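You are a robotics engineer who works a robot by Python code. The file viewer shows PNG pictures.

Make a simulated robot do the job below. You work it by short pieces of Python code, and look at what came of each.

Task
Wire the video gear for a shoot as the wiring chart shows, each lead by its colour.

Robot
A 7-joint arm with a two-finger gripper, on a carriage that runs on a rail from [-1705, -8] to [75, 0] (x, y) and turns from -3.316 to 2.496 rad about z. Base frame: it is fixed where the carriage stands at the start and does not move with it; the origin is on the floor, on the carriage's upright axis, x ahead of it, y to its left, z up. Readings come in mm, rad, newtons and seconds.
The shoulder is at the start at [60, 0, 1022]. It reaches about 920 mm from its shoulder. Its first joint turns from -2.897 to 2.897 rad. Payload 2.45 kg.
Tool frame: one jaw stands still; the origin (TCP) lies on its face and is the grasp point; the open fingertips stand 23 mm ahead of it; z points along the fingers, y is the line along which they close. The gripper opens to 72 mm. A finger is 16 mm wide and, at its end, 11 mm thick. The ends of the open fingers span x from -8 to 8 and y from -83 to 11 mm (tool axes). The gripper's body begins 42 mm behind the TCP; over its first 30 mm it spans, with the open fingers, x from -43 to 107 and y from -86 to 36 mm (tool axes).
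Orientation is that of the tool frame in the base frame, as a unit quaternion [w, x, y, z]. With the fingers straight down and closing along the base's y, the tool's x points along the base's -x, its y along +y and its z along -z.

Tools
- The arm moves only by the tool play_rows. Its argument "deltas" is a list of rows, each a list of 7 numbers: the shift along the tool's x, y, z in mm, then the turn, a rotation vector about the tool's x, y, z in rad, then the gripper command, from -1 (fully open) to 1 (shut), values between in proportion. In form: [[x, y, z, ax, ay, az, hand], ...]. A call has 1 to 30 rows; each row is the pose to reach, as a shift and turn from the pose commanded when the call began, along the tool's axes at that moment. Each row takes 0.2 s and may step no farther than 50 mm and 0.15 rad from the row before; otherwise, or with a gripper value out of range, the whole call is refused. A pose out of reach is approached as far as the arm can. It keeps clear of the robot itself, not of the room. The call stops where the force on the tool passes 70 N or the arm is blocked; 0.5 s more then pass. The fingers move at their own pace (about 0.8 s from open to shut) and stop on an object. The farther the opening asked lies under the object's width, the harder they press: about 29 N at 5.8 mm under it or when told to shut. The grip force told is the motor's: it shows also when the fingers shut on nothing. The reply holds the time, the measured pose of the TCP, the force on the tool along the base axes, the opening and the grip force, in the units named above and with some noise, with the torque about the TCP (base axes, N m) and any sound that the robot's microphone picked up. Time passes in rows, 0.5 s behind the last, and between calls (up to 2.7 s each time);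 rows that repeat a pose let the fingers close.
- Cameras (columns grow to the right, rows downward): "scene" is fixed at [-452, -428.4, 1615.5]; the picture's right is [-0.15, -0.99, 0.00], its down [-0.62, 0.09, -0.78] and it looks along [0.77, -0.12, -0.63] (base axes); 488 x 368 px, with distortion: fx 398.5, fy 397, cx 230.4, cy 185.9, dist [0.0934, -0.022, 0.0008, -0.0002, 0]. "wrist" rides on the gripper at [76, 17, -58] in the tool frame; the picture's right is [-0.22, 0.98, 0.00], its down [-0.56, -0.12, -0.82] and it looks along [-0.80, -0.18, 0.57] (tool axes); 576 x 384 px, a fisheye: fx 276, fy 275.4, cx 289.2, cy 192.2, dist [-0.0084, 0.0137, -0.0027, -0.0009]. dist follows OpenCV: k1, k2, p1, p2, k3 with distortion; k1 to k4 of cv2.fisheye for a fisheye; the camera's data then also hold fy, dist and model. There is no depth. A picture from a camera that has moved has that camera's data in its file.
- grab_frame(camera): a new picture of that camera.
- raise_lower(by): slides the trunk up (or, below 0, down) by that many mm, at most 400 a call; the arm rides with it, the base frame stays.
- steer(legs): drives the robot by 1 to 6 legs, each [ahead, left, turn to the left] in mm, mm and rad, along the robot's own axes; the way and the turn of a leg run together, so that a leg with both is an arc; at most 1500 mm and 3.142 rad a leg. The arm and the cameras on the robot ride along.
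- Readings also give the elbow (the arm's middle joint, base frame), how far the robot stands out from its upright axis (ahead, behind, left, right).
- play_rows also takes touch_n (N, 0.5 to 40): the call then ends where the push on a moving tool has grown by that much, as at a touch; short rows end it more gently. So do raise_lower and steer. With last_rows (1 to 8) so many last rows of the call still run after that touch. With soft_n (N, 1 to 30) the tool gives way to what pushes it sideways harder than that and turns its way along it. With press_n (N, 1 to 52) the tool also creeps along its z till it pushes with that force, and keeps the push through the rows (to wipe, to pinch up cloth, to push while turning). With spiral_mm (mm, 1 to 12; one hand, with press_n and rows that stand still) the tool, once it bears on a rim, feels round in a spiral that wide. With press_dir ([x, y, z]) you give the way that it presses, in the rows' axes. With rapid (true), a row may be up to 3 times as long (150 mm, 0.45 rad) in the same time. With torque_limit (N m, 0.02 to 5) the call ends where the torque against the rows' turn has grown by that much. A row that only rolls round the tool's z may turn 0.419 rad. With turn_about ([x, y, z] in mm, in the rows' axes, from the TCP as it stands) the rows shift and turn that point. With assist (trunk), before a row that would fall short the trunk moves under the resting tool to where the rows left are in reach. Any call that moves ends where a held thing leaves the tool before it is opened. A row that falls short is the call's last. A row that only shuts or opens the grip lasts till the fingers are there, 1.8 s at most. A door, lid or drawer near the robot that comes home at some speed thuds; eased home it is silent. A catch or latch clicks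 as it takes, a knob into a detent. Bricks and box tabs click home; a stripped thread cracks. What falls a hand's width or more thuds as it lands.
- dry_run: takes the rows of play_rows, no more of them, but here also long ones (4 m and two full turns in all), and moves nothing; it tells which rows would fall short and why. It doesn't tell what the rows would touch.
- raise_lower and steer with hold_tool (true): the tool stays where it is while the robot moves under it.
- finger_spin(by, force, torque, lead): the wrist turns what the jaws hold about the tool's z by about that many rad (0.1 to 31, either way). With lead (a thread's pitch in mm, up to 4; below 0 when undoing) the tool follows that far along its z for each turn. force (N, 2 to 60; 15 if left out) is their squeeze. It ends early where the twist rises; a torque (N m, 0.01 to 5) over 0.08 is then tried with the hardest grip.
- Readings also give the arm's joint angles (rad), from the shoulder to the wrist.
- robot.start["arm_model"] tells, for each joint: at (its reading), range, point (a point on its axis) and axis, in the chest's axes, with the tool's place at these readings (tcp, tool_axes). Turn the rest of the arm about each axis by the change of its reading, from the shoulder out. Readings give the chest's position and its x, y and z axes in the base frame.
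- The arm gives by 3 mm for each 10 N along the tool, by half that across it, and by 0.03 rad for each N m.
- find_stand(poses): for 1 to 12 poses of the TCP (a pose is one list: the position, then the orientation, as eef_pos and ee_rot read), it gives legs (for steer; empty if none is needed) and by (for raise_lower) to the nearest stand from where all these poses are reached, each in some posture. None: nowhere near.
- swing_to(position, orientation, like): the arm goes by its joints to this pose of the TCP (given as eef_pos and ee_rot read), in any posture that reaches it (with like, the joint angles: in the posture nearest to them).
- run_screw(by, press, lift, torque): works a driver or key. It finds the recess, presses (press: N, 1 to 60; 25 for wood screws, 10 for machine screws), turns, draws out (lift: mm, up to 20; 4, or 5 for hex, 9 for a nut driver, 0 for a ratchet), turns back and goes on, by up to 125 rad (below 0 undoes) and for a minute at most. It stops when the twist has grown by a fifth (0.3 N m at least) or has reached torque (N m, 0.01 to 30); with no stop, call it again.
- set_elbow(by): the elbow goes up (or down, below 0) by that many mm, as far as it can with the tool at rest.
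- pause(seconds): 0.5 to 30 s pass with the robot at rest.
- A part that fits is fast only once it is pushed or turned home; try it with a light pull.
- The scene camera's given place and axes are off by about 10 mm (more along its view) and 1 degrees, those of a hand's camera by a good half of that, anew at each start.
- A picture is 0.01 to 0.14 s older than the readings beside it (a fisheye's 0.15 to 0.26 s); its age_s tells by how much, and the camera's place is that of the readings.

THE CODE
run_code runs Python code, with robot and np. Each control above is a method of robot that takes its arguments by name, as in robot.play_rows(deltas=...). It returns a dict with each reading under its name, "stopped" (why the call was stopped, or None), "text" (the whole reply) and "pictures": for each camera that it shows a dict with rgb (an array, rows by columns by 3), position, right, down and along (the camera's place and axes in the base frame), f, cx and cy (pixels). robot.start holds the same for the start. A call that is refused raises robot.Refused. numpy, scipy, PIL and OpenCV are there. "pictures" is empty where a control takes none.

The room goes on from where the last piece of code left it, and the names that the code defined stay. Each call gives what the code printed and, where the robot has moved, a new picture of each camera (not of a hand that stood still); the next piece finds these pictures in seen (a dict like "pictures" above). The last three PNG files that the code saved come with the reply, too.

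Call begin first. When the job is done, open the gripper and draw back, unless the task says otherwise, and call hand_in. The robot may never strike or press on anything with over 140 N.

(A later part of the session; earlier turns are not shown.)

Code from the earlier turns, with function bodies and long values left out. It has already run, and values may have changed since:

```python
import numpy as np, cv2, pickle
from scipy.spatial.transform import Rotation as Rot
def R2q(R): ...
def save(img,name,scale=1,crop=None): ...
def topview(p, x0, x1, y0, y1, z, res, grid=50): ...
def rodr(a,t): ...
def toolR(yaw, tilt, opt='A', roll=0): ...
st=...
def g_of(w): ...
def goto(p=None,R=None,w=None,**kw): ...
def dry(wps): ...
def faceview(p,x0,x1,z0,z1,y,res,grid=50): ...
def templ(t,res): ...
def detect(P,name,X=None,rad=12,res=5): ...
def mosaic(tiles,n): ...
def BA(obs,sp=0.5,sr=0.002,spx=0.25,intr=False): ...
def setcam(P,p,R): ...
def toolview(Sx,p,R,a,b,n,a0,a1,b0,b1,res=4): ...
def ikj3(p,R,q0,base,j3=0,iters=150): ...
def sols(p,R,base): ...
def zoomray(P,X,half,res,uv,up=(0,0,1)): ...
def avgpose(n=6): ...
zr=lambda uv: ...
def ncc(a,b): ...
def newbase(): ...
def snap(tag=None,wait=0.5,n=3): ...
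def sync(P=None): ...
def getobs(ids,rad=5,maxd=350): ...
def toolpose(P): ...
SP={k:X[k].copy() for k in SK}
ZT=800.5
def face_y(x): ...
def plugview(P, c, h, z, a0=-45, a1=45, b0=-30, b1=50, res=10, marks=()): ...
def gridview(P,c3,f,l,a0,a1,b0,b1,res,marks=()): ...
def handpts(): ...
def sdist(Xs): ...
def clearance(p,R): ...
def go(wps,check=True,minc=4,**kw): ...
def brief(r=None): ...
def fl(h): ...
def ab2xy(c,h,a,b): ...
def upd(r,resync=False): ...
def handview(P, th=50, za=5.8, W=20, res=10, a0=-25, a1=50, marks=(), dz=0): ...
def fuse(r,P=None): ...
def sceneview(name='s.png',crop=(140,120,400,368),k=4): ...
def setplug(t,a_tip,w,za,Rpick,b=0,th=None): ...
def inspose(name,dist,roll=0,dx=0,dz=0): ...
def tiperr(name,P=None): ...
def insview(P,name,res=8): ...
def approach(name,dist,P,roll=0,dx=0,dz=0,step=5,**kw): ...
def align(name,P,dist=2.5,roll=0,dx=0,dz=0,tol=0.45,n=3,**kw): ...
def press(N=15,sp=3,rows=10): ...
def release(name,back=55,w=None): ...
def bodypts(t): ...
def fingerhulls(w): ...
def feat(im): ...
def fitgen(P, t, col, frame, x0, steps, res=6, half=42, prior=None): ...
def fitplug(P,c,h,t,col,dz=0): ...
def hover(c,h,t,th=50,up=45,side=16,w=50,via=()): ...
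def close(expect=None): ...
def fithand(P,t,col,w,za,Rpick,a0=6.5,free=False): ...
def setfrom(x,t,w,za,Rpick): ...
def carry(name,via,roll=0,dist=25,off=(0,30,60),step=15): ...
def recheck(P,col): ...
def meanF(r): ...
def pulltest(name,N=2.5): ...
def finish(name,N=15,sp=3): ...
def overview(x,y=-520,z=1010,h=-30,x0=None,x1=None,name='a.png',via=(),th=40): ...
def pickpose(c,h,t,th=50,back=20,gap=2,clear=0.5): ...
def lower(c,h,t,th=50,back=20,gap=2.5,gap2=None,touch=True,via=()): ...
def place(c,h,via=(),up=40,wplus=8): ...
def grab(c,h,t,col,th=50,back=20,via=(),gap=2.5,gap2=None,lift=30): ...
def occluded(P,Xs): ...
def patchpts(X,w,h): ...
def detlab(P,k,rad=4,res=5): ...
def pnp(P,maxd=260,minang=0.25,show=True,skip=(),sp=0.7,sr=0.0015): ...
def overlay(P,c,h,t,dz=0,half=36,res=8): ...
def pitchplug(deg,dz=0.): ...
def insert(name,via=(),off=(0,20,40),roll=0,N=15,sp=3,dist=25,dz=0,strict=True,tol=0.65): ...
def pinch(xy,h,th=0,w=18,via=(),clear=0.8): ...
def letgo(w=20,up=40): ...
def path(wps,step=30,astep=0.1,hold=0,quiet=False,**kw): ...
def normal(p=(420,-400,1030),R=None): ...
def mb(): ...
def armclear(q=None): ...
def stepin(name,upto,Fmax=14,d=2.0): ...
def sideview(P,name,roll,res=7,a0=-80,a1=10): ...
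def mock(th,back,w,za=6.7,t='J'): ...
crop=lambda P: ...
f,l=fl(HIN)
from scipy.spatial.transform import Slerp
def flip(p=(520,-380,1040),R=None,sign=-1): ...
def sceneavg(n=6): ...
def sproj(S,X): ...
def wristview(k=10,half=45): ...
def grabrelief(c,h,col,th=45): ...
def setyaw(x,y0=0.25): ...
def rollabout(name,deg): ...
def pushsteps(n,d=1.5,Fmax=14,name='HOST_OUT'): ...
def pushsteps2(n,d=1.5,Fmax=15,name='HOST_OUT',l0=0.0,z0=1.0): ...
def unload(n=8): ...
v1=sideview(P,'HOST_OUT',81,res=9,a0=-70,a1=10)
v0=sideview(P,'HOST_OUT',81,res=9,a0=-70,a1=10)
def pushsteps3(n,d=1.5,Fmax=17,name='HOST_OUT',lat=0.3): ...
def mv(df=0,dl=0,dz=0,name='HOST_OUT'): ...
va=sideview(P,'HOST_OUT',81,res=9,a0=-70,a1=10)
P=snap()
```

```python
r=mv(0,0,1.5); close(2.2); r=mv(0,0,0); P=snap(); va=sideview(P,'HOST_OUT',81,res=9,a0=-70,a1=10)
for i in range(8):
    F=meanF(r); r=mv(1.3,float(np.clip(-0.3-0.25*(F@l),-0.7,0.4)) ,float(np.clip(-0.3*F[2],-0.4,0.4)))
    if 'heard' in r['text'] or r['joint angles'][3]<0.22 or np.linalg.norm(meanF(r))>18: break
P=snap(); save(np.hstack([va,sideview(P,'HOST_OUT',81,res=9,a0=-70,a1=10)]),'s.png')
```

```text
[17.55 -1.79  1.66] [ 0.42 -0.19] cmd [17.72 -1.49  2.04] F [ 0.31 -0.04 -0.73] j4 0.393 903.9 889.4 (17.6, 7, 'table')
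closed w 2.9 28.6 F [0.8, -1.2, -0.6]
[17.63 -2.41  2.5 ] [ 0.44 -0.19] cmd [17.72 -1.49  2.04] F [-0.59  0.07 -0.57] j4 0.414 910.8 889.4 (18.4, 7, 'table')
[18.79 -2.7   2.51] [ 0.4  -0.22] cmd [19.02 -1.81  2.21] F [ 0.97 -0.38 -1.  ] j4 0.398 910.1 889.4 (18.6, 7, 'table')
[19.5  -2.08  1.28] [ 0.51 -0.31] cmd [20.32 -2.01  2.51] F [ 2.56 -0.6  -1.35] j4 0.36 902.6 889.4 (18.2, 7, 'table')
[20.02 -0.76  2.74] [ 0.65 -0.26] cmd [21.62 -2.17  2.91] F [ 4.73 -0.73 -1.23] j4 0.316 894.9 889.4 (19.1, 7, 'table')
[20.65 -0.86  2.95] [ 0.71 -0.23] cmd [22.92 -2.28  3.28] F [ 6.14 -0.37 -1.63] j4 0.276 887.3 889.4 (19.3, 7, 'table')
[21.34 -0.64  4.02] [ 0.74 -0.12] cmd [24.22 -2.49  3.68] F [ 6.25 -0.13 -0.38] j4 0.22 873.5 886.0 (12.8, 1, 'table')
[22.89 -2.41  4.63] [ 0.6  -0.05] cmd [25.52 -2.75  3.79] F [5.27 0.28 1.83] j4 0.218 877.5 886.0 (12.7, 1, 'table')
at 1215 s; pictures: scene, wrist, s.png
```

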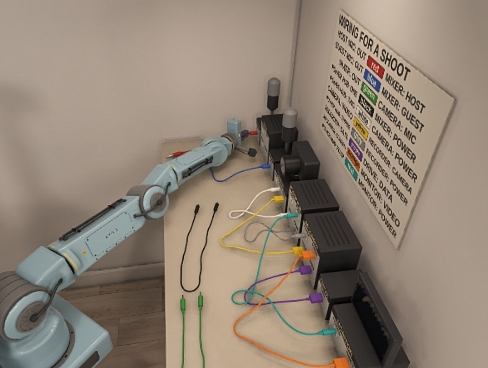

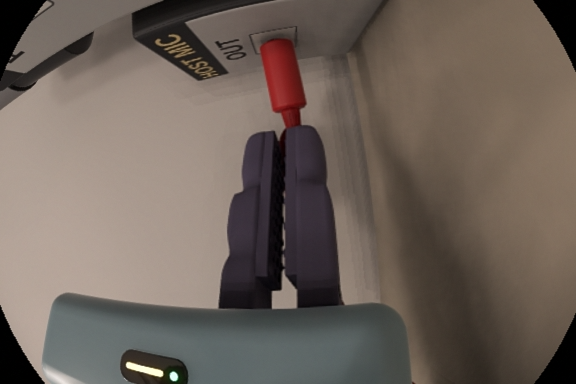

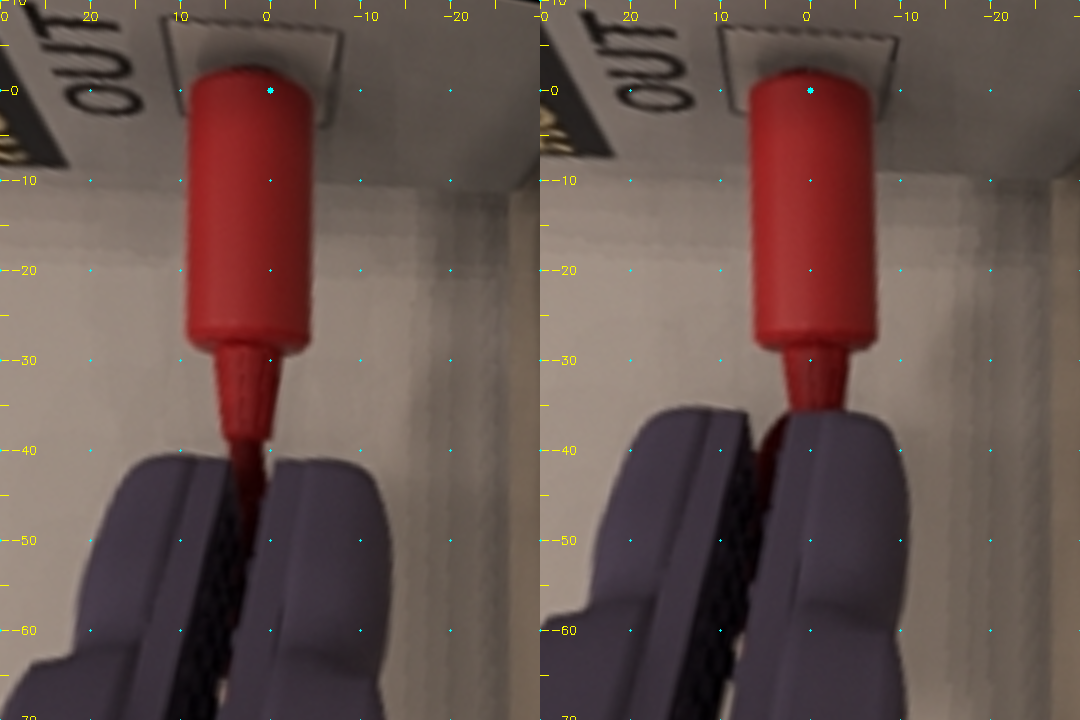

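```python
for d in [(-3,0.5,-0.8),(-2.5,0.5,-0.8),(-2.5,0.3,-0.3),(-1.0,0,0)]:
    r=mv(*d)
    if meanF(r)@f>2: break
P=snap(); va=sideview(P,'HOST_OUT',81,res=9,a0=-70,a1=10)
path([(st.p,st.R,g_of(16))],hold=3,quiet=True); r=mv(0,0,-2.5)
go([(st.p-st.R[:,2]*32,st.R)],step=3,check=False,touch_n=3,minc=2)
go([(st.p-st.R[:,2]*10+[0,0,20],st.R)],step=4,check=False,touch_n=3,minc=2)
P=snap(); save(va,'s.png')
```

```text
[20.48 -0.73  3.92] [ 0.62 -0.04] cmd [22.52 -2.25  2.99] F [3.55 0.39 1.6 ] j4 0.286 890.7 888.3 (19.0, 7, 'table')
[18.82 -2.19  2.48] [ 0.53 -0.1 ] cmd [20.02 -1.75  2.19] F [0.96 1.41 0.05] j4 0.38 905.6 888.3 (17.9, 7, 'table')
[16.64 -1.91  0.4 ] [ 0.45 -0.17] cmd [17.52 -1.45  1.89] F [-1.89  1.16  0.63] j4 0.408 909.7 888.3 (16.2, 7, 'table')
[15.8  -2.69  1.41] [ 0.33 -0.07] cmd [16.52 -1.45  1.89] F [-3.64  0.57  0.55] j4 0.431 911.6 888.3 (16.8, 7, 'table')
[16.25 -2.54 -1.14] [ 0.3  -0.12] cmd [16.52 -1.45 -0.61] F [-0.53  0.13  0.04] j4 0.422 911.2 888.3 (14.8, 7, 'table')
t 1226.0 pos [772.6, -623.3, 843.0] F [-0.2, 0.1, -0.1] M [-0.03, -0.02, 0.03] w 15.6 0.0 stop None
   clr (7.7, 'body', 'table') arm (18.1, 7, 'table') q [-0.026, 1.223, 0.014, 0.841, 0.297, -0.424, -1.735]
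t 1227.6 pos [764.8, -617.0, 863.9] F [0.0, 0.2, 0.3] M [0.01, -0.01, -0.05] w 15.6 0.1 stop None
   clr (18.0, 'body', 'table') arm (39.9, 7, 'table') q [-0.028, 1.155, 0.012, 0.925, 0.298, -0.443, -1.723]
at 1228 s; pictures: scene, wrist, s.png
```

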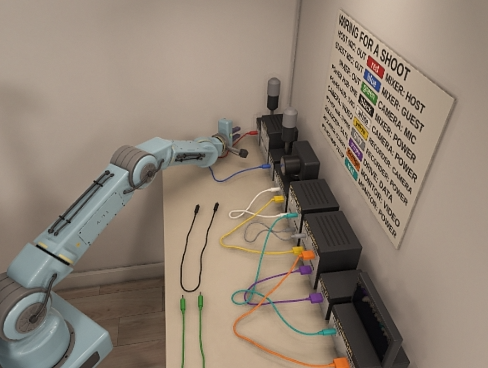

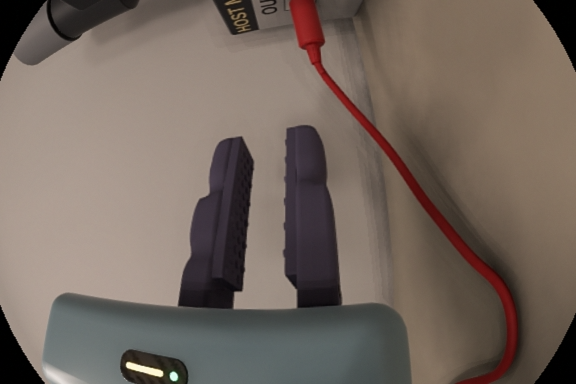

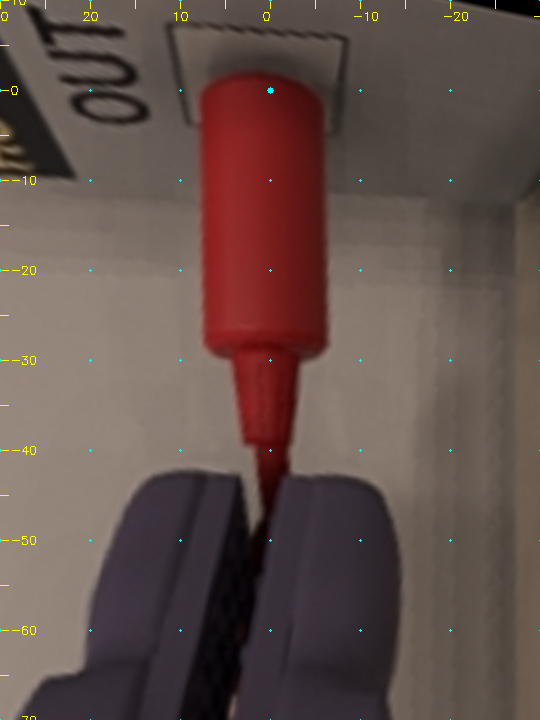

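```python
Rhost=st.R.copy(); sync()
go([(st.p+[-20,40,90],st.R),(np.array([700,-480,1000.]),toolR(-25,40,'B'),72)],step=15)
P=snap(); save(topview(P,560,860,-720,-330,ZT+5,2.6),'a.png'); save(P['rgb'],'w.png',2)
```

```text
t 1235.3 pos [702.7, -484.3, 1000.7] F [-0.1, 0.1, -0.2] M [0.0, -0.02, -0.02] w 71.6 0.0 stop None
   > out of reach, approached as far as the arm can: row 1 (row 1: joint 7 at its end (1 is at the shoulder); short by 5.0 mm and 0.087 rad)
   clr (38.8, 'body', 'table') arm (177.9, 8, 'table') q [0.464, 1.031, 1.363, 1.1, -1.527, 1.091, -3.004]
at 1236 s; pictures: scene, wrist, a.png, w.png
```

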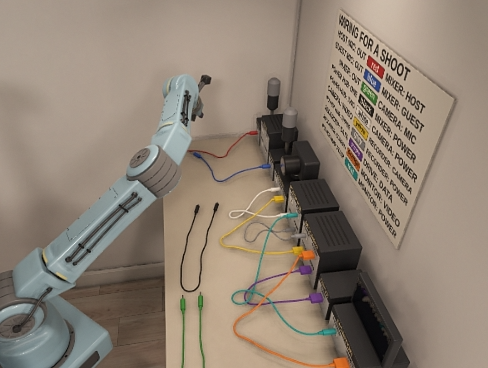

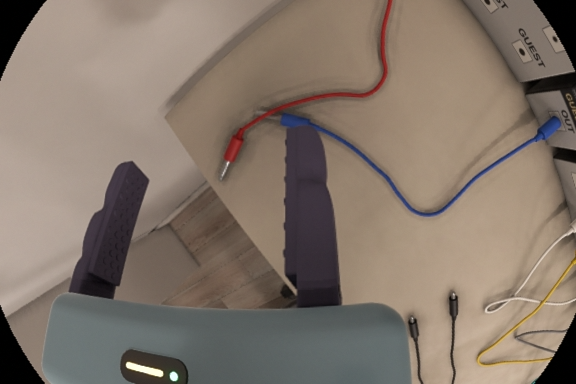

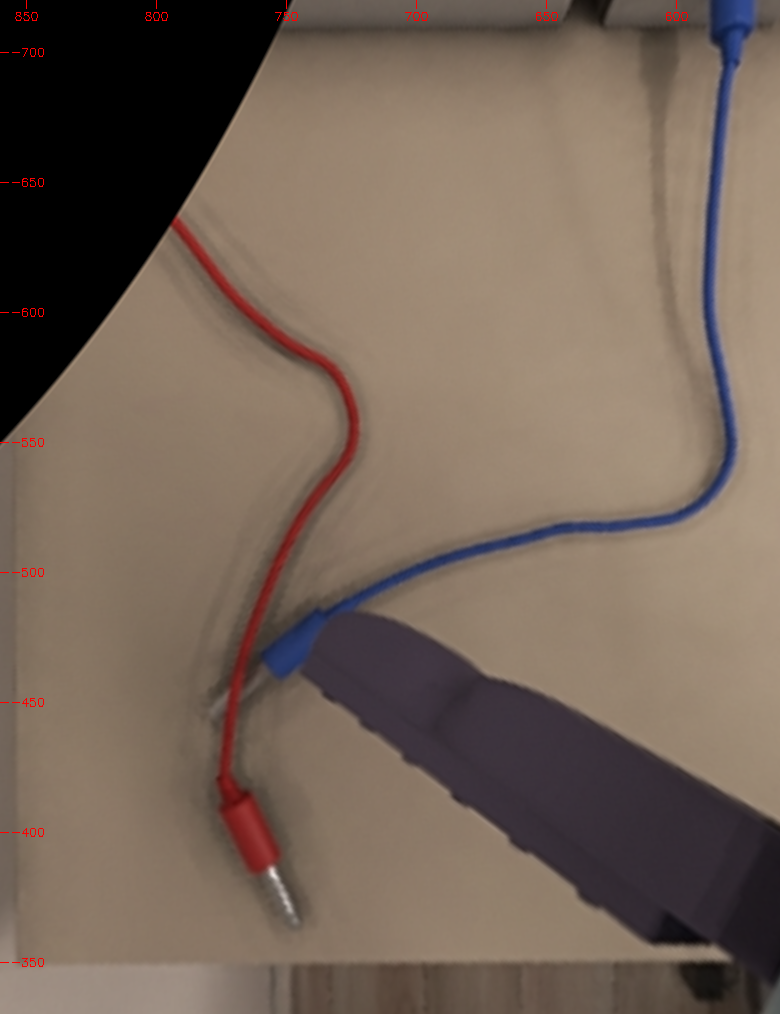

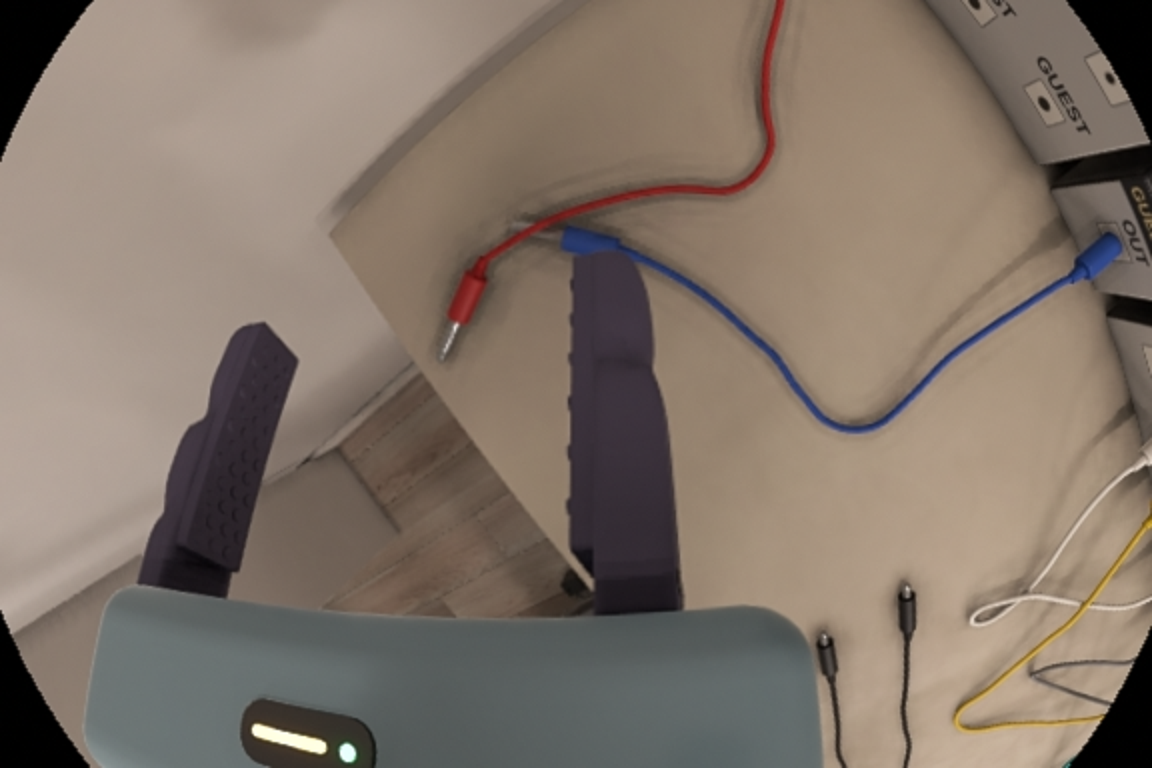

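```python
sync(); p0=np.array([560,-400,1040.]); R0=toolR(0,45,'B')
q=[s_ for s_ in sols(p0,R0,mb()) if s_[5]<0][0]
r=upd(robot.swing_to(position=[float(v) for v in p0],orientation=R2q(R0),like=[float(v) for v in q]),True); brief(); print(r['joint angles'],r['elbow'])
r=upd(robot.raise_lower(by=40),True); print(r['chest position'])
def pushpose(gap,roll=70,tilt=15,rr=6.6,name='HOST_OUT',dl=0):
    # nose of the held plug, 'gap' mm behind the seated plug's rear face, rr above its axis, nose down by tilt
    p,R=inspose(name,0,roll); R=rodr(l,np.radians(tilt))@R
    return SP[name]-f*(27.6+gap)+[0,0,rr]+l*dl-R@st.pl['tip'],R
mock(50,20,12.4)
def trace(wps,q,n=8):
    b=mb()
    for (pa,Ra),(pb,Rb) in zip(wps[:-1],wps[1:]):
        s_=Slerp([0,1],Rot.from_matrix([Ra,Rb]))
        for t in np.linspace(0,1,n+1)[1:]:
            p=np.array(pa)*(1-t)+np.array(pb)*t; R=s_(t).as_matrix(); q,ok=ikj3(p,R,q,b); print(round(t,2),ok,np.round(q,2),clearance(p,R))
    return q
for roll in (50,60,70):
  for tilt in (10,15,20):
    p,R=pushpose(-3,roll,tilt); W=p-R[:,2]*181.6; print(roll,tilt,R@st.pl['f'],W.round(),np.hypot(W[0]-71.6,W[1]).round(1),clearance(p,R))
pp,Rp=pickpose([744,-473],38,'J'); print([np.round(s,2).tolist() for s in sols(pp,Rp,mb())])
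p,R=pushpose(40,70,15)
q=trace([(st.p,st.R),(pp,Rp),(pp+[-30,-20,110],Rp),(p+[0,0,70],R)],np.array(st.r['joint angles']),5)
```

```text
t 1239.9 pos [559.4, -400.1, 1039.4] F [0.3, 0.0, 0.2] M [0.03, 0.02, -0.01] w 71.6 0.1 stop None
[0.115, 0.321, 0.014, 1.651, -2.056, -0.913, -1.112] [223.4, -162.5, 1260.2]
[72.0, 1.6, 926.4]
plug tilt 50.0 tip [29.14 -6.2  56.84]
50 10 [ 0.01 -0.98 -0.17] [ 708. -501.  959.] 809.9 (13.0, 'body', 'endwall')
50 15 [ 0.01 -0.97 -0.26] [ 708. -512.  974.] 816.5 (12.9, 'body', 'endwall')
50 20 [ 0.01 -0.94 -0.34] [ 708. -524.  989.] 824.1 (12.9, 'body', 'endwall')
60 10 [ 0.01 -0.98 -0.17] [ 695. -498.  940.] 798.3 (26.8, 'body', 'endwall')
60 15 [ 0.01 -0.97 -0.26] [ 695. -507.  956.] 803.9 (26.7, 'body', 'endwall')
60 20 [ 0.01 -0.94 -0.34] [ 695. -517.  971.] 810.5 (26.7, 'body', 'endwall')
70 10 [ 0.01 -0.98 -0.17] [ 687. -495.  919.] 789.2 (33.1, 'body', 'table')
70 15 [ 0.01 -0.97 -0.26] [ 687. -502.  935.] 793.7 (41.1, 'body', 'endwall')
70 20 [ 0.01 -0.94 -0.34] [ 687. -510.  951.] 799.2 (41.1, 'body', 'endwall')
[]
0.2 True [ 0.1   0.48  0.    1.56 -1.94 -0.97 -1.29] (223.8, 'camera', 'endwall')
0.4 True [ 0.1   0.65  0.    1.42 -1.87 -1.06 -1.39] (174.9, 'motor', 'table')
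0.6 True [ 0.09  0.84  0.    1.22 -1.84 -1.18 -1.43] (122.1, 'motor', 'table')
0.8 True [ 0.08  1.07  0.    0.92 -1.82 -1.35 -1.38] (69.4, 'motor', 'table')
1.0 False [ 0.07  1.52  0.    0.25 -1.71 -1.78 -0.97] (16.8, 'motor', 'table')
0.2 False [ 0.08  1.48  0.    0.25 -1.7  -1.81 -0.94] (38.8, 'motor', 'table')
0.4 False [ 0.09  1.46  0.    0.25 -1.68 -1.85 -0.91] (60.8, 'motor', 'table')
0.6 False [ 0.1   1.44  0.    0.25 -1.66 -1.9  -0.86] (82.8, 'motor', 'table')
0.8 False [ 0.11  1.42  0.    0.25 -1.63 -1.96 -0.79] (90.0, 'wrist', 'mic2')
1.0 False [ 0.12  1.41  0.    0.25 -1.59 -2.02 -0.72] (86.0, 'wrist', 'mic2')
0.2 True [ 0.13  1.18  0.    0.6  -1.59 -1.43 -0.96] (95.0, 'wrist', 'mic2')
0.4 True [ 0.1   1.08  0.    0.9  -1.39 -1.04 -1.02] (95.4, 'motor', 'table')
0.6 True [ 0.04  1.04  0.    1.04 -1.1  -0.67 -1.06] (82.0, 'camera', 'mixer')
0.8 True [-0.04  1.04  0.    1.   -0.69 -0.27 -1.2 ] (69.0, 'body', 'endwall')
1.0 True [-0.11  1.15  0.    0.7  -0.97  0.28 -0.76] (41.4, 'body', 'endwall')
at 1241 s; pictures: scene, wrist
```

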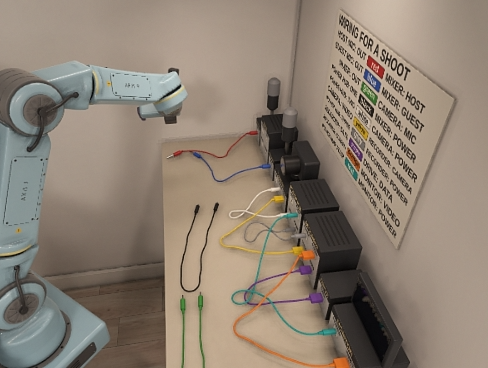

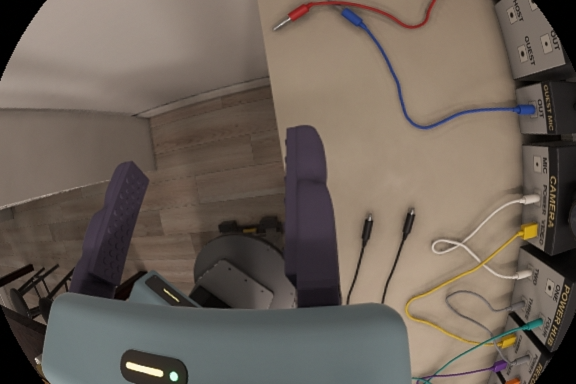

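```python
P=overview(650,-490,930,h=0,x0=560,x1=820,th=35)
```

```text
t 1243.5 pos [650.9, -490.0, 930.8] F [0.7, 0.0, 1.0] M [-0.01, -0.01, 0.02] w 71.6 0.0 stop None
   clr (140.9, 'motor', 'table') arm (203.7, 7, 'mic2') q [0.009, 0.787, -0.101, 1.236, -2.162, -0.946, -0.991]
at 1244 s; pictures: scene, wrist, a.png
```

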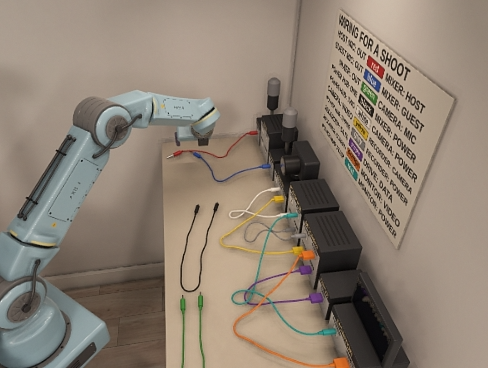

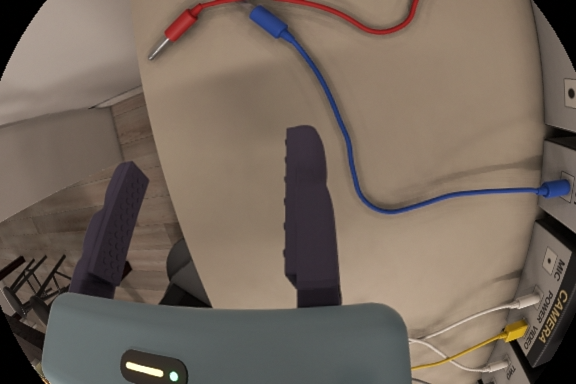

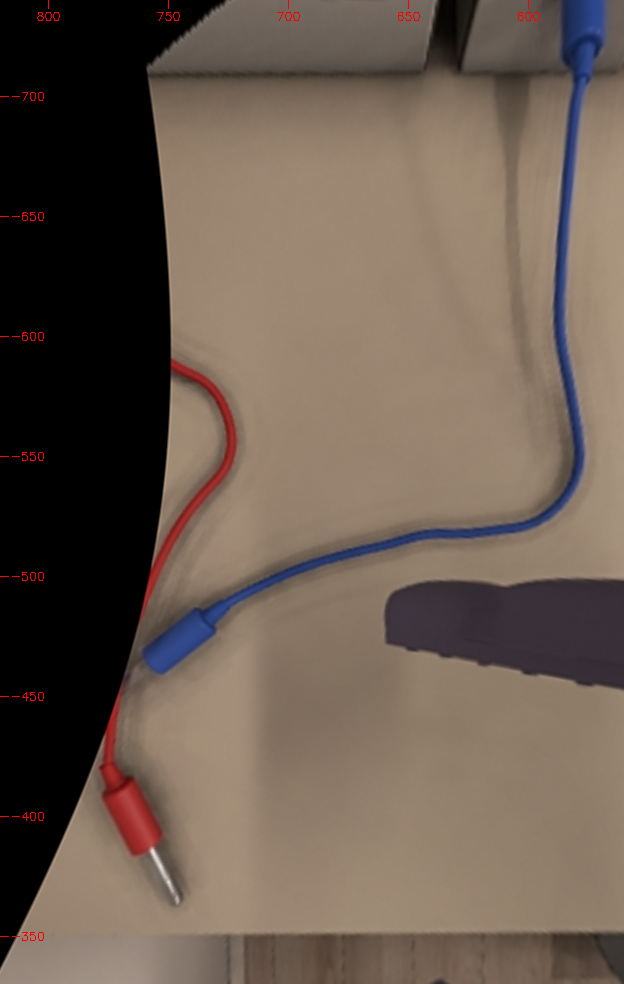

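```python
pinch((690,-507),15,th=30)
sync(); p=st.p.copy()
go([(p+[-35,-10,4],st.R),(p+[-70,30,4],toolR(-10,30,'B'))],step=5,check=False)
letgo(); P=overview(630,-470,930,h=-5,x0=520,x1=800,th=40)
```

```text
pinch dz 0.7093682370364149
closed w 1.9 28.4 F [-0.1, 0.1, -0.1]
t 1255.6 pos [615.4, -487.2, 828.7] F [0.0, -0.9, 0.2] M [-0.02, 0.01, 0.0] w 2.6 29.1 stop None
   clr (42.6, 'motor', 'table') arm (137.9, 7, 'table') q [-0.017, 0.841, -0.138, 1.459, -2.15, -0.639, -1.108]
t 1259.4 pos [629.6, -470.0, 930.2] F [0.4, 1.3, -0.2] M [0.01, 0.0, 0.01] w 71.9 0.2 stop None
   clr (92.1, 'motor', 'table') arm (221.0, 7, 'table') q [0.044, 0.688, -0.04, 1.475, -2.053, -0.716, -1.21]
at 1260 s; pictures: scene, wrist, a.png
```

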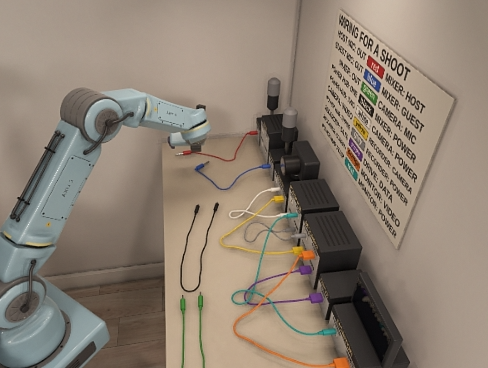

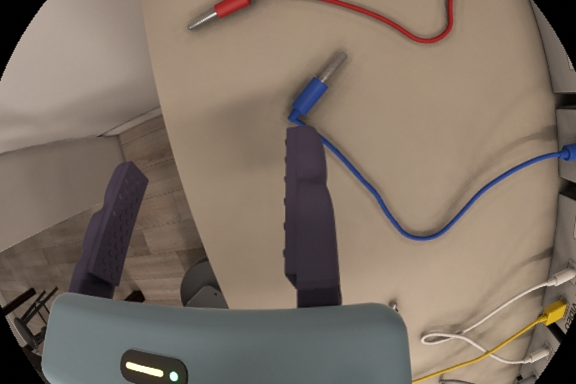

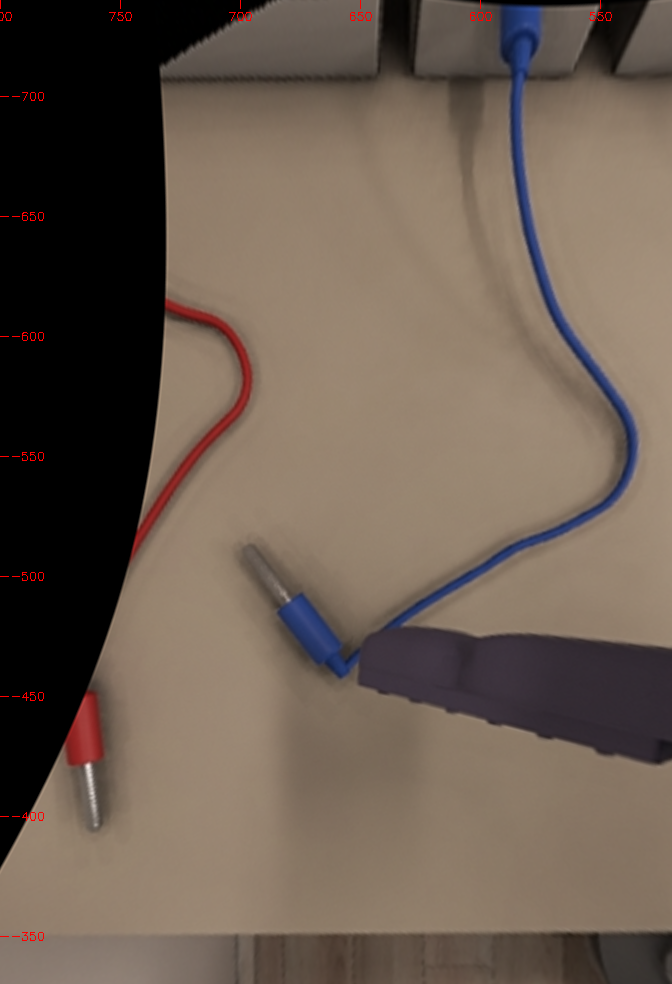

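```python
c=np.array([671,-478.]);h=-53
P=hover(c,h,'J',th=47); c,h,im=fitplug(P,c,h,'J','blue'); save(cv2.resize(im,(500,500)),'a.png')
P0=grab(c,h,'J','blue',th=47,back=20,gap=3,gap2=4); print(st.r['joint angles'])
```

```text
t 1262.8 pos [640.3, -479.1, 868.4] F [-0.2, 0.6, 0.2] M [-0.02, -0.01, 0.03] w 49.9 0.0 stop None
   clr (65.6, 'motor', 'table') arm (143.7, 7, 'table') q [-0.257, 0.759, -0.239, 1.63, -1.84, 0.093, -1.051]
fit blue [ 670.16 -478.34  -51.75] q 1.0
touch True corner z 799.94 err a,b,z [ 0.19  0.48 -0.56] F [-0.3, 0.6, 0.3] w 20.1 (97.0, 7, 'table')
closed w 12.1 28.8 F [-0.1, -0.6, -0.6]
in hand a,b,yaw [ 7.3  -0.41 -0.05] q 1.0
plug tilt 47.012668297983716 tip [31.6  -5.63 55.66]
[-0.201, 0.784, -0.12, 1.621, -1.96, 0.171, -1.009]
at 1274 s; pictures: scene, wrist, a.png, h.png
```

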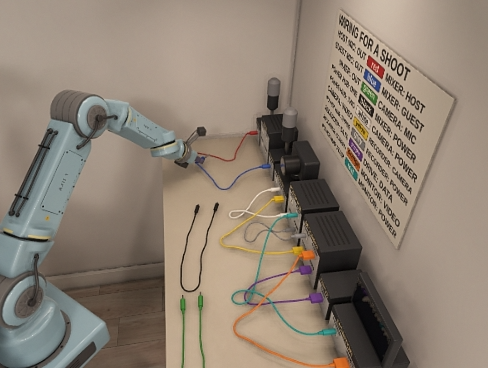

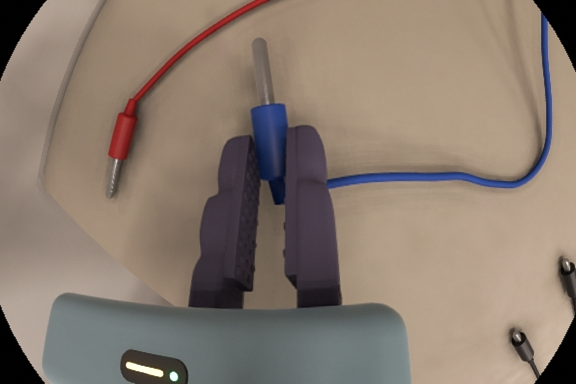

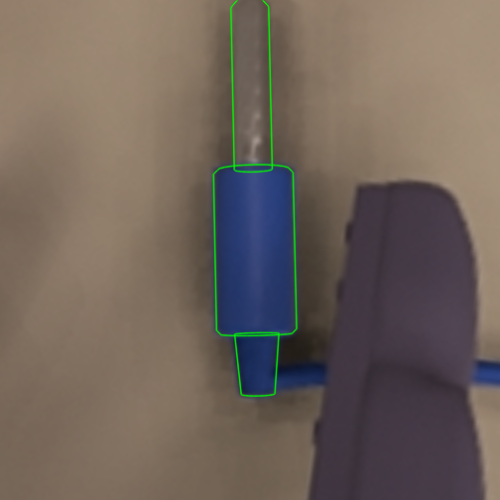

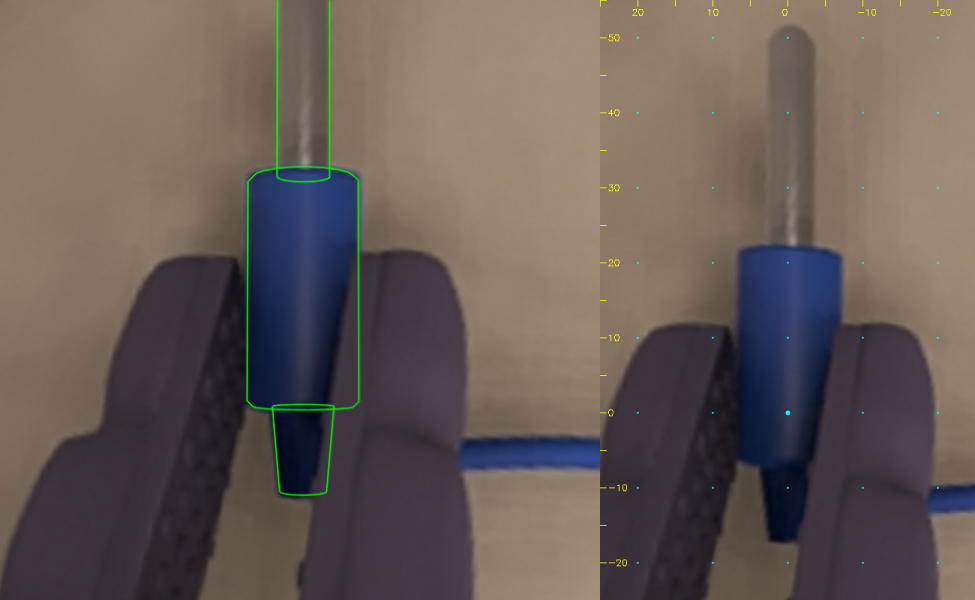

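```python
for roll in (76,82,86):
  for tilt in (10,14):
    p,R=pushpose(-3,roll,tilt); W=p-R[:,2]*181.6; print(roll,tilt,W.round(),np.hypot(W[0]-71.6,W[1]).round(1),clearance(p,R))
PR,PT=82,12
p,R=pushpose(25,PR,PT,rr=16)
sync(); wps=[(st.p,st.R),(st.p+[0,0,70],st.R),(p+[-15,25,50],R),(p,R)]
q=trace(wps,np.array(st.r['joint angles']),4)
go(wps[1:3],step=10); print(st.r['elbow'])
```

```text
76 10 [ 676. -499.  907.] 783.7 (30.5, 'body', 'table')
76 14 [ 676. -504.  920.] 786.7 (38.4, 'body', 'table')
82 10 [ 674. -496.  893.] 780.4 (24.8, 'camera', 'table')
82 14 [ 674. -500.  906.] 782.8 (28.2, 'camera', 'table')
86 10 [ 673. -495.  883.] 778.8 (16.5, 'camera', 'table')
86 14 [ 673. -498.  897.] 780.8 (20.0, 'camera', 'table')
0.25 True [-0.12  0.75  0.    1.61 -1.75  0.24 -1.31] (66.5, 'motor', 'table')
0.5 True [-0.12  0.73  0.    1.6  -1.57  0.24 -1.49] (84.0, 'motor', 'table')
0.75 True [-0.12  0.7   0.    1.59 -1.4   0.24 -1.67] (101.5, 'motor', 'table')
1.0 True [-0.12  0.68  0.    1.58 -1.23  0.26 -1.85] (119.0, 'motor', 'table')
0.25 True [-0.09  0.75  0.    1.48 -1.65  0.12 -1.  ] (104.1, 'motor', 'table')
0.5 True [-0.08  0.84  0.    1.36 -2.76  0.15  0.45] (95.0, 'motor', 'table')
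0.75 True [-0.09  0.95  0.    1.21 -2.9   0.26  0.91] (85.1, 'body', 'endwall')
1.0 True [-0.1   1.08  0.    1.   -2.7   0.35  1.06] (68.6, 'motor', 'endwall')
0.25 True [-0.1   1.12  0.    0.96 -2.7   0.34  1.06] (64.9, 'motor', 'endwall')
0.5 True [-0.1   1.16  0.    0.9  -2.69  0.33  1.06] (60.9, 'camera', 'table')
0.75 True [-0.09  1.2   0.    0.85 -2.68  0.31  1.04] (48.4, 'camera', 'table')
1.0 True [-0.09  1.25  0.    0.78 -2.64  0.29  1.02] (35.9, 'camera', 'table')
t 1280.2 pos [781.2, -573.3, 915.6] F [-0.3, -0.2, 0.4] M [-0.02, 0.02, -0.02] w 12.1 29.0 stop None
   clr (59.0, 'motor', 'table') arm (111.0, 7, 'table') q [-0.374, 1.168, -0.674, 0.998, -0.112, -0.264, -0.672]
[468.2, -204.8, 1059.3]
at 1280 s; pictures: scene, wrist
```

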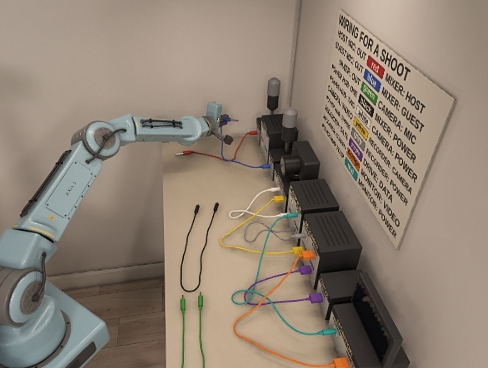

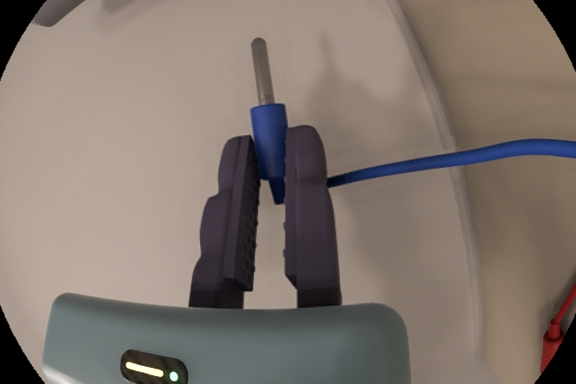

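```python
sync(); go([(p,R)],step=5,touch_n=4); print(st.r['elbow'])
sync(); p,R=pushpose(10,PR,PT,rr=11); go([(p,R)],step=2,touch_n=2.5,check=False,hold=2)
P=snap(); print(tiperr('HOST_OUT',P),recheck(P,'blue')[0]); save(sideview(P,'HOST_OUT',90,res=10,a0=-80,a1=10),'s.png')
```

```text
t 1283.1 pos [795.8, -595.1, 863.4] F [-0.6, -0.6, 0.7] M [-0.01, 0.02, 0.03] w 12.1 29.0 stop None
   clr (35.9, 'camera', 'table') arm (59.6, 7, 'table') q [-0.304, 1.316, -0.667, 0.799, -0.096, -0.222, -0.661]
[467.9, -235.2, 1001.8]
t 1285.4 pos [796.3, -610.7, 860.4] F [-1.8, -0.2, -0.5] M [-0.03, 0.01, -0.01] w 12.1 29.0 stop None
   > mean force: [-0.58, 0.35, 0.53]
   clr (30.9, 'camera', 'table') arm (56.7, 7, 'table') q [-0.25, 1.354, -0.632, 0.686, -0.148, -0.168, -0.672]
in hand a,b,yaw [ 7.36 -0.32  0.79] q 0.99
(array([-38.13,   0.49,  13.31]), array([  0.2 , -11.63])) [ 7.36 -0.32  0.79]
at 1286 s; pictures: scene, wrist, s.png
```

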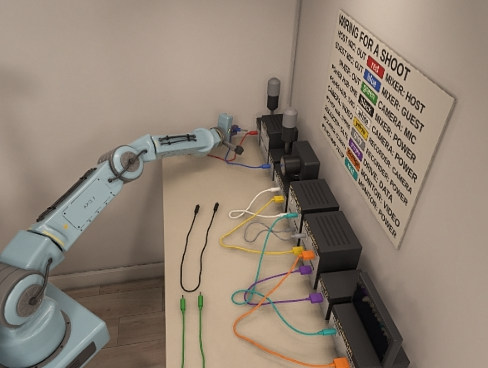

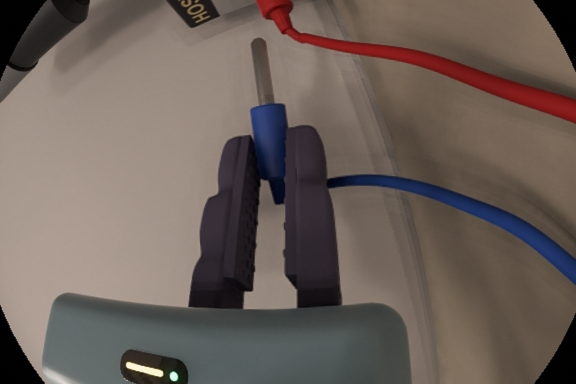

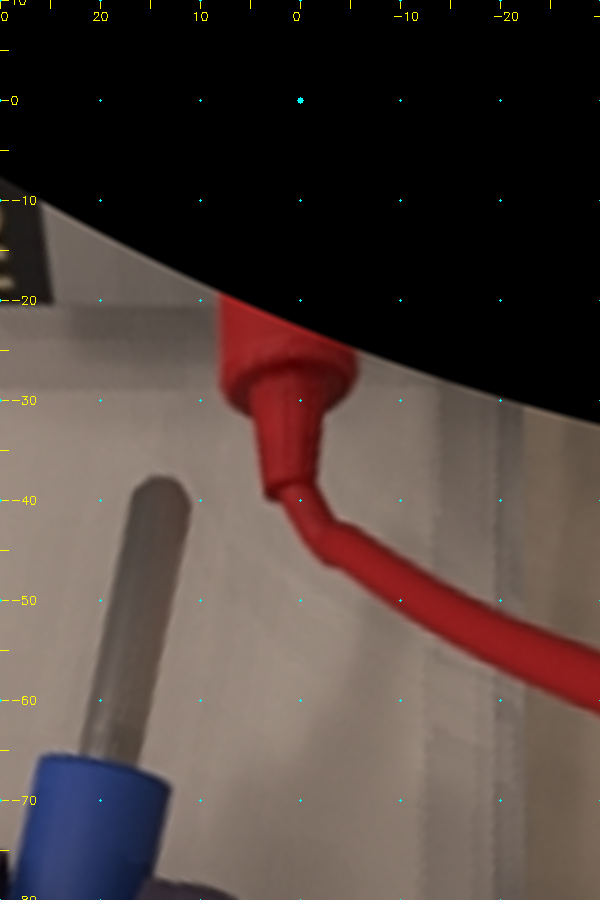

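```python
sync(P)
r=mv(4.5,-1.2,-3.5); P=snap(); va=sideview(P,'HOST_OUT',90,res=10,a0=-70,a1=-5)
F0=meanF(r)
for i in range(5):
    r=mv(0,0,-0.9)
    if meanF(r)[2]-F0[2]>1.0: break
P=snap(); save(np.hstack([va,sideview(P,'HOST_OUT',90,res=10,a0=-70,a1=-5)]),'s.png')
```

```text
[-32.16  -1.62   9.19] [  0.2  -11.64] cmd [-33.63  -0.71   9.81] F [-0.28  0.05 -0.53] j4 0.661 981.3 927.4 (52.3, 7, 'table')
[-32.55  -1.23   8.62] [  0.23 -11.6 ] cmd [-33.63  -0.71   8.91] F [-0.21 -0.47 -0.35] j4 0.661 976.2 927.4 (51.9, 7, 'table')
[-33.32  -1.57   6.36] [  0.15 -11.65] cmd [-33.63  -0.71   8.01] F [-0.22  0.29 -0.32] j4 0.667 981.7 927.4 (49.8, 7, 'table')
[-33.78  -1.24   5.47] [  0.15 -11.66] cmd [-33.63  -0.71   7.11] F [-0.12 -0.18  0.14] j4 0.667 979.5 927.4 (48.9, 7, 'table')
[-33.65  -0.76   4.83] [  0.2  -11.55] cmd [-33.63  -0.71   6.21] F [-0.28 -0.34  0.28] j4 0.667 975.0 927.4 (48.1, 7, 'table')
[-32.97  -1.17   5.06] [  0.19 -11.51] cmd [-33.63  -0.71   5.31] F [-0.14 -0.13  1.57] j4 0.667 973.0 927.4 (48.0, 7, 'table')
at 1293 s; pictures: scene, wrist, s.png
```

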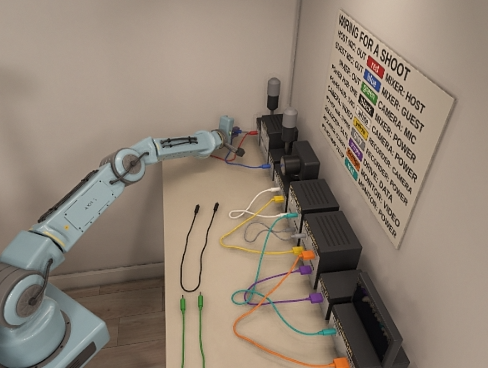

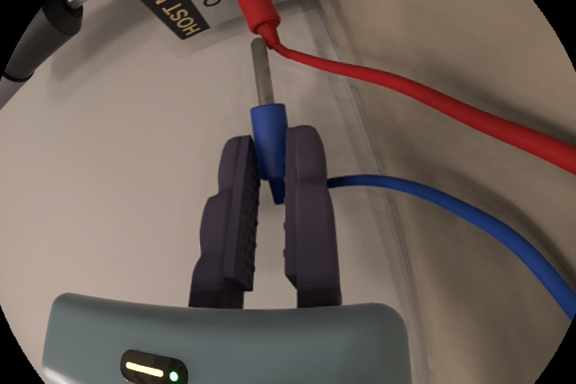

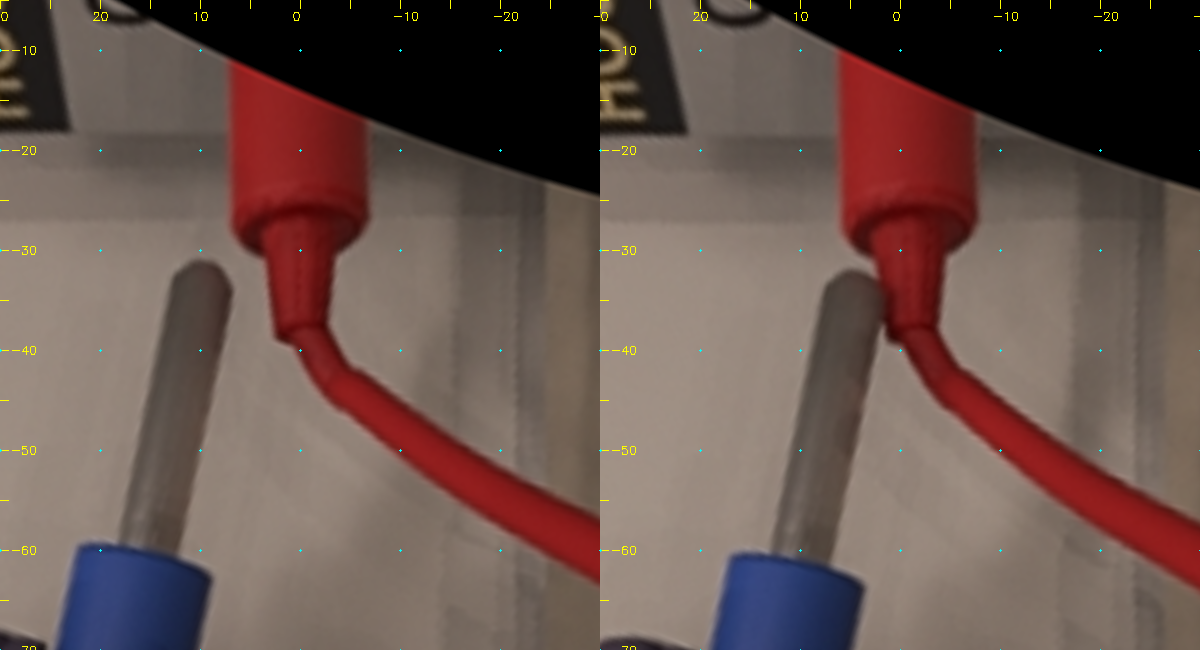

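```python
for i in range(14):
    F=meanF(r); Fa=-F@f
    r=mv(1.2,-0.25 if Fa>2 else 0,float(np.clip(0.25*(F[2]-1.5),-0.4,0.4)) if Fa<3 else 0)
    F=meanF(r)
    if 'heard' in r['text'] or np.linalg.norm(F)>19 or r['joint angles'][3]<0.25 or tiperr('HOST_OUT')[0][0]>-21: break
P=snap(); save(sideview(P,'HOST_OUT',90,res=10,a0=-70,a1=5),'s.png')
```

```text
[-32.24  -0.71   4.63] [  0.19 -11.51] cmd [-32.43  -0.71   5.33] F [ 1.05 -0.84  1.2 ] j4 0.648 972.1 927.4 (47.6, 7, 'table')
[-29.81  -0.56   4.57] [  0.15 -11.36] cmd [-31.23  -0.71   5.25] F [ 1.13 -1.56  1.95] j4 0.628 974.3 927.4 (46.9, 7, 'table')
[-29.67  -0.65   4.69] [  0.14 -11.34] cmd [-30.03  -0.71   5.37] F [ 0.31 -1.16  2.42] j4 0.628 974.3 927.4 (47.0, 7, 'table')
[-28.44  -0.69   5.24] [  0.25 -11.56] cmd [-28.83  -0.71   5.6 ] F [ 3.19 -0.15  1.63] j4 0.62 971.9 927.4 (48.2, 7, 'table')
[-28.19  -0.64   4.59] [  0.39 -11.5 ] cmd [-27.63  -0.96   5.6 ] F [ 5.69 -1.22  1.92] j4 0.618 968.6 927.4 (47.3, 7, 'table')
[-27.58  -0.64   5.04] [  0.37 -11.6 ] cmd [-26.43  -1.21   5.6 ] F [ 7.66 -1.15  1.89] j4 0.613 970.3 927.4 (47.8, 7, 'table')
[-27.75   0.32   5.24] [  0.51 -11.57] cmd [-25.23  -1.46   5.6 ] F [ 9.34 -2.05  1.93] j4 0.606 966.8 927.4 (48.1, 7, 'table')
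[-28.57   0.98   5.03] [  0.61 -11.63] cmd [-24.03  -1.71   5.6 ] F [ 8.8  -1.18  1.41] j4 0.607 971.5 927.4 (47.9, 7, 'table')
[-25.83   0.68   6.64] [  0.43 -11.76] cmd [-22.83  -1.96   5.6 ] F [ 8.83 -0.38  3.25] j4 0.585 968.3 927.4 (50.6, 7, 'table')
t 1303.2 pos [797.6, -622.7, 854.9] F [-1.4, 9.0, 2.9] M [-0.11, -0.04, 0.16] w 12.3 28.9 stop None
   > mean force: [-0.43, 8.83, 3.25]
   > heard: snap
at 1304 s; pictures: scene, wrist, s.png
```

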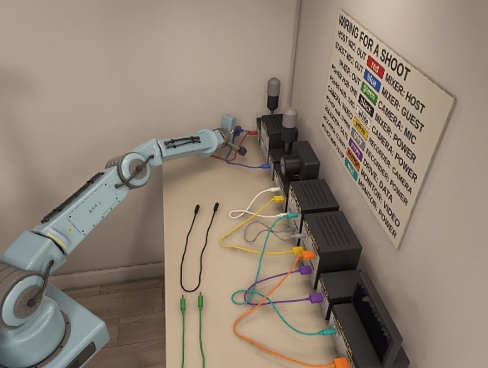

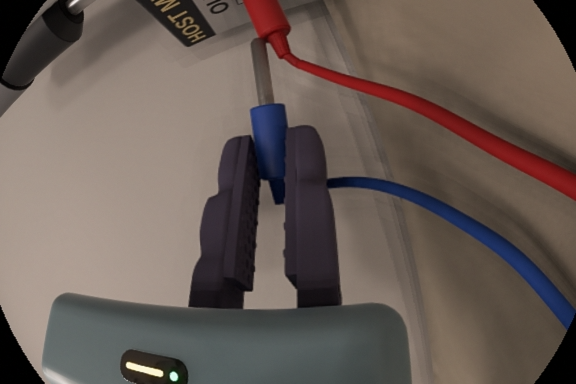

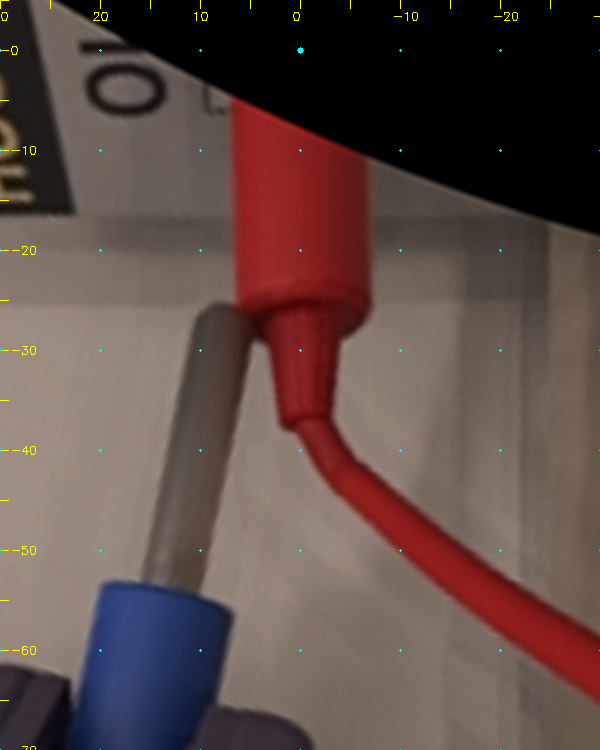

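```python
st.done.add('HOST_OUT')
r=mv(-5,0.8,0); r=mv(-4,0.5,3); sync()
go([(st.p-f*15+[0,0,25],st.R),(st.p-f*40+[-30,0,80],st.R)],step=6,check=False)
pp,Rp=pickpose([610,-420],-50,'J',47)
q=trace([(st.p,st.R),(pp+[0,0,90],Rp)],np.array(st.r['joint angles']),6)
go([(pp+[0,0,90],Rp)],step=10); print(st.r['elbow'])
```

```text
[-26.89  -0.66   4.98] [  0.07 -11.78] cmd [-27.83  -1.16   5.6 ] F [ 2.03 -0.01  2.27] j4 0.607 970.4 927.4 (48.9, 7, 'table')
[-31.78  -0.99   7.05] [  0.01 -11.92] cmd [-31.83  -0.66   8.6 ] F [ 0.12 -0.09  0.  ] j4 0.648 978.4 927.4 (52.1, 7, 'table')
t 1312.1 pos [765.7, -575.7, 934.9] F [-0.8, -0.8, -0.6] M [-0.02, -0.01, -0.02] w 12.0 29.4 stop None
   clr (35.7, 'camera', 'table') arm (131.8, 7, 'table') q [-0.347, 1.101, -0.621, 1.054, -0.173, -0.286, -0.67]
0.17 True [-0.07  0.91  0.    1.27  0.33 -0.33 -1.9 ] (105.1, 'body', 'endwall')
0.33 True [-0.07  0.82  0.    1.44  0.21 -0.31 -2.05] (103.6, 'motor', 'table')
0.5 True [-0.07  0.73  0.    1.58  0.21 -0.27 -2.32] (100.9, 'motor', 'table')
0.67 True [-0.09  0.66  0.    1.7   0.37 -0.22 -2.75] (101.4, 'motor', 'table')
0.83 True [-0.11  0.59  0.    1.81  0.75 -0.21  2.91] (104.8, 'motor', 'table')
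1.0 True [-0.14  0.53  0.    1.91  1.16 -0.25  2.3 ] (110.6, 'motor', 'table')
t 1319.5 pos [592.3, -412.2, 912.3] F [-0.3, -0.1, 0.5] M [0.03, 0.02, 0.02] w 12.4 29.1 stop None
   clr (88.8, 'motor', 'endwall') arm (190.9, 7, 'table') q [-0.805, 0.74, -0.96, 1.913, -1.114, -0.375, -1.337]
[409.4, -56.1, 1211.6]
at 1319 s; pictures: scene, wrist
```

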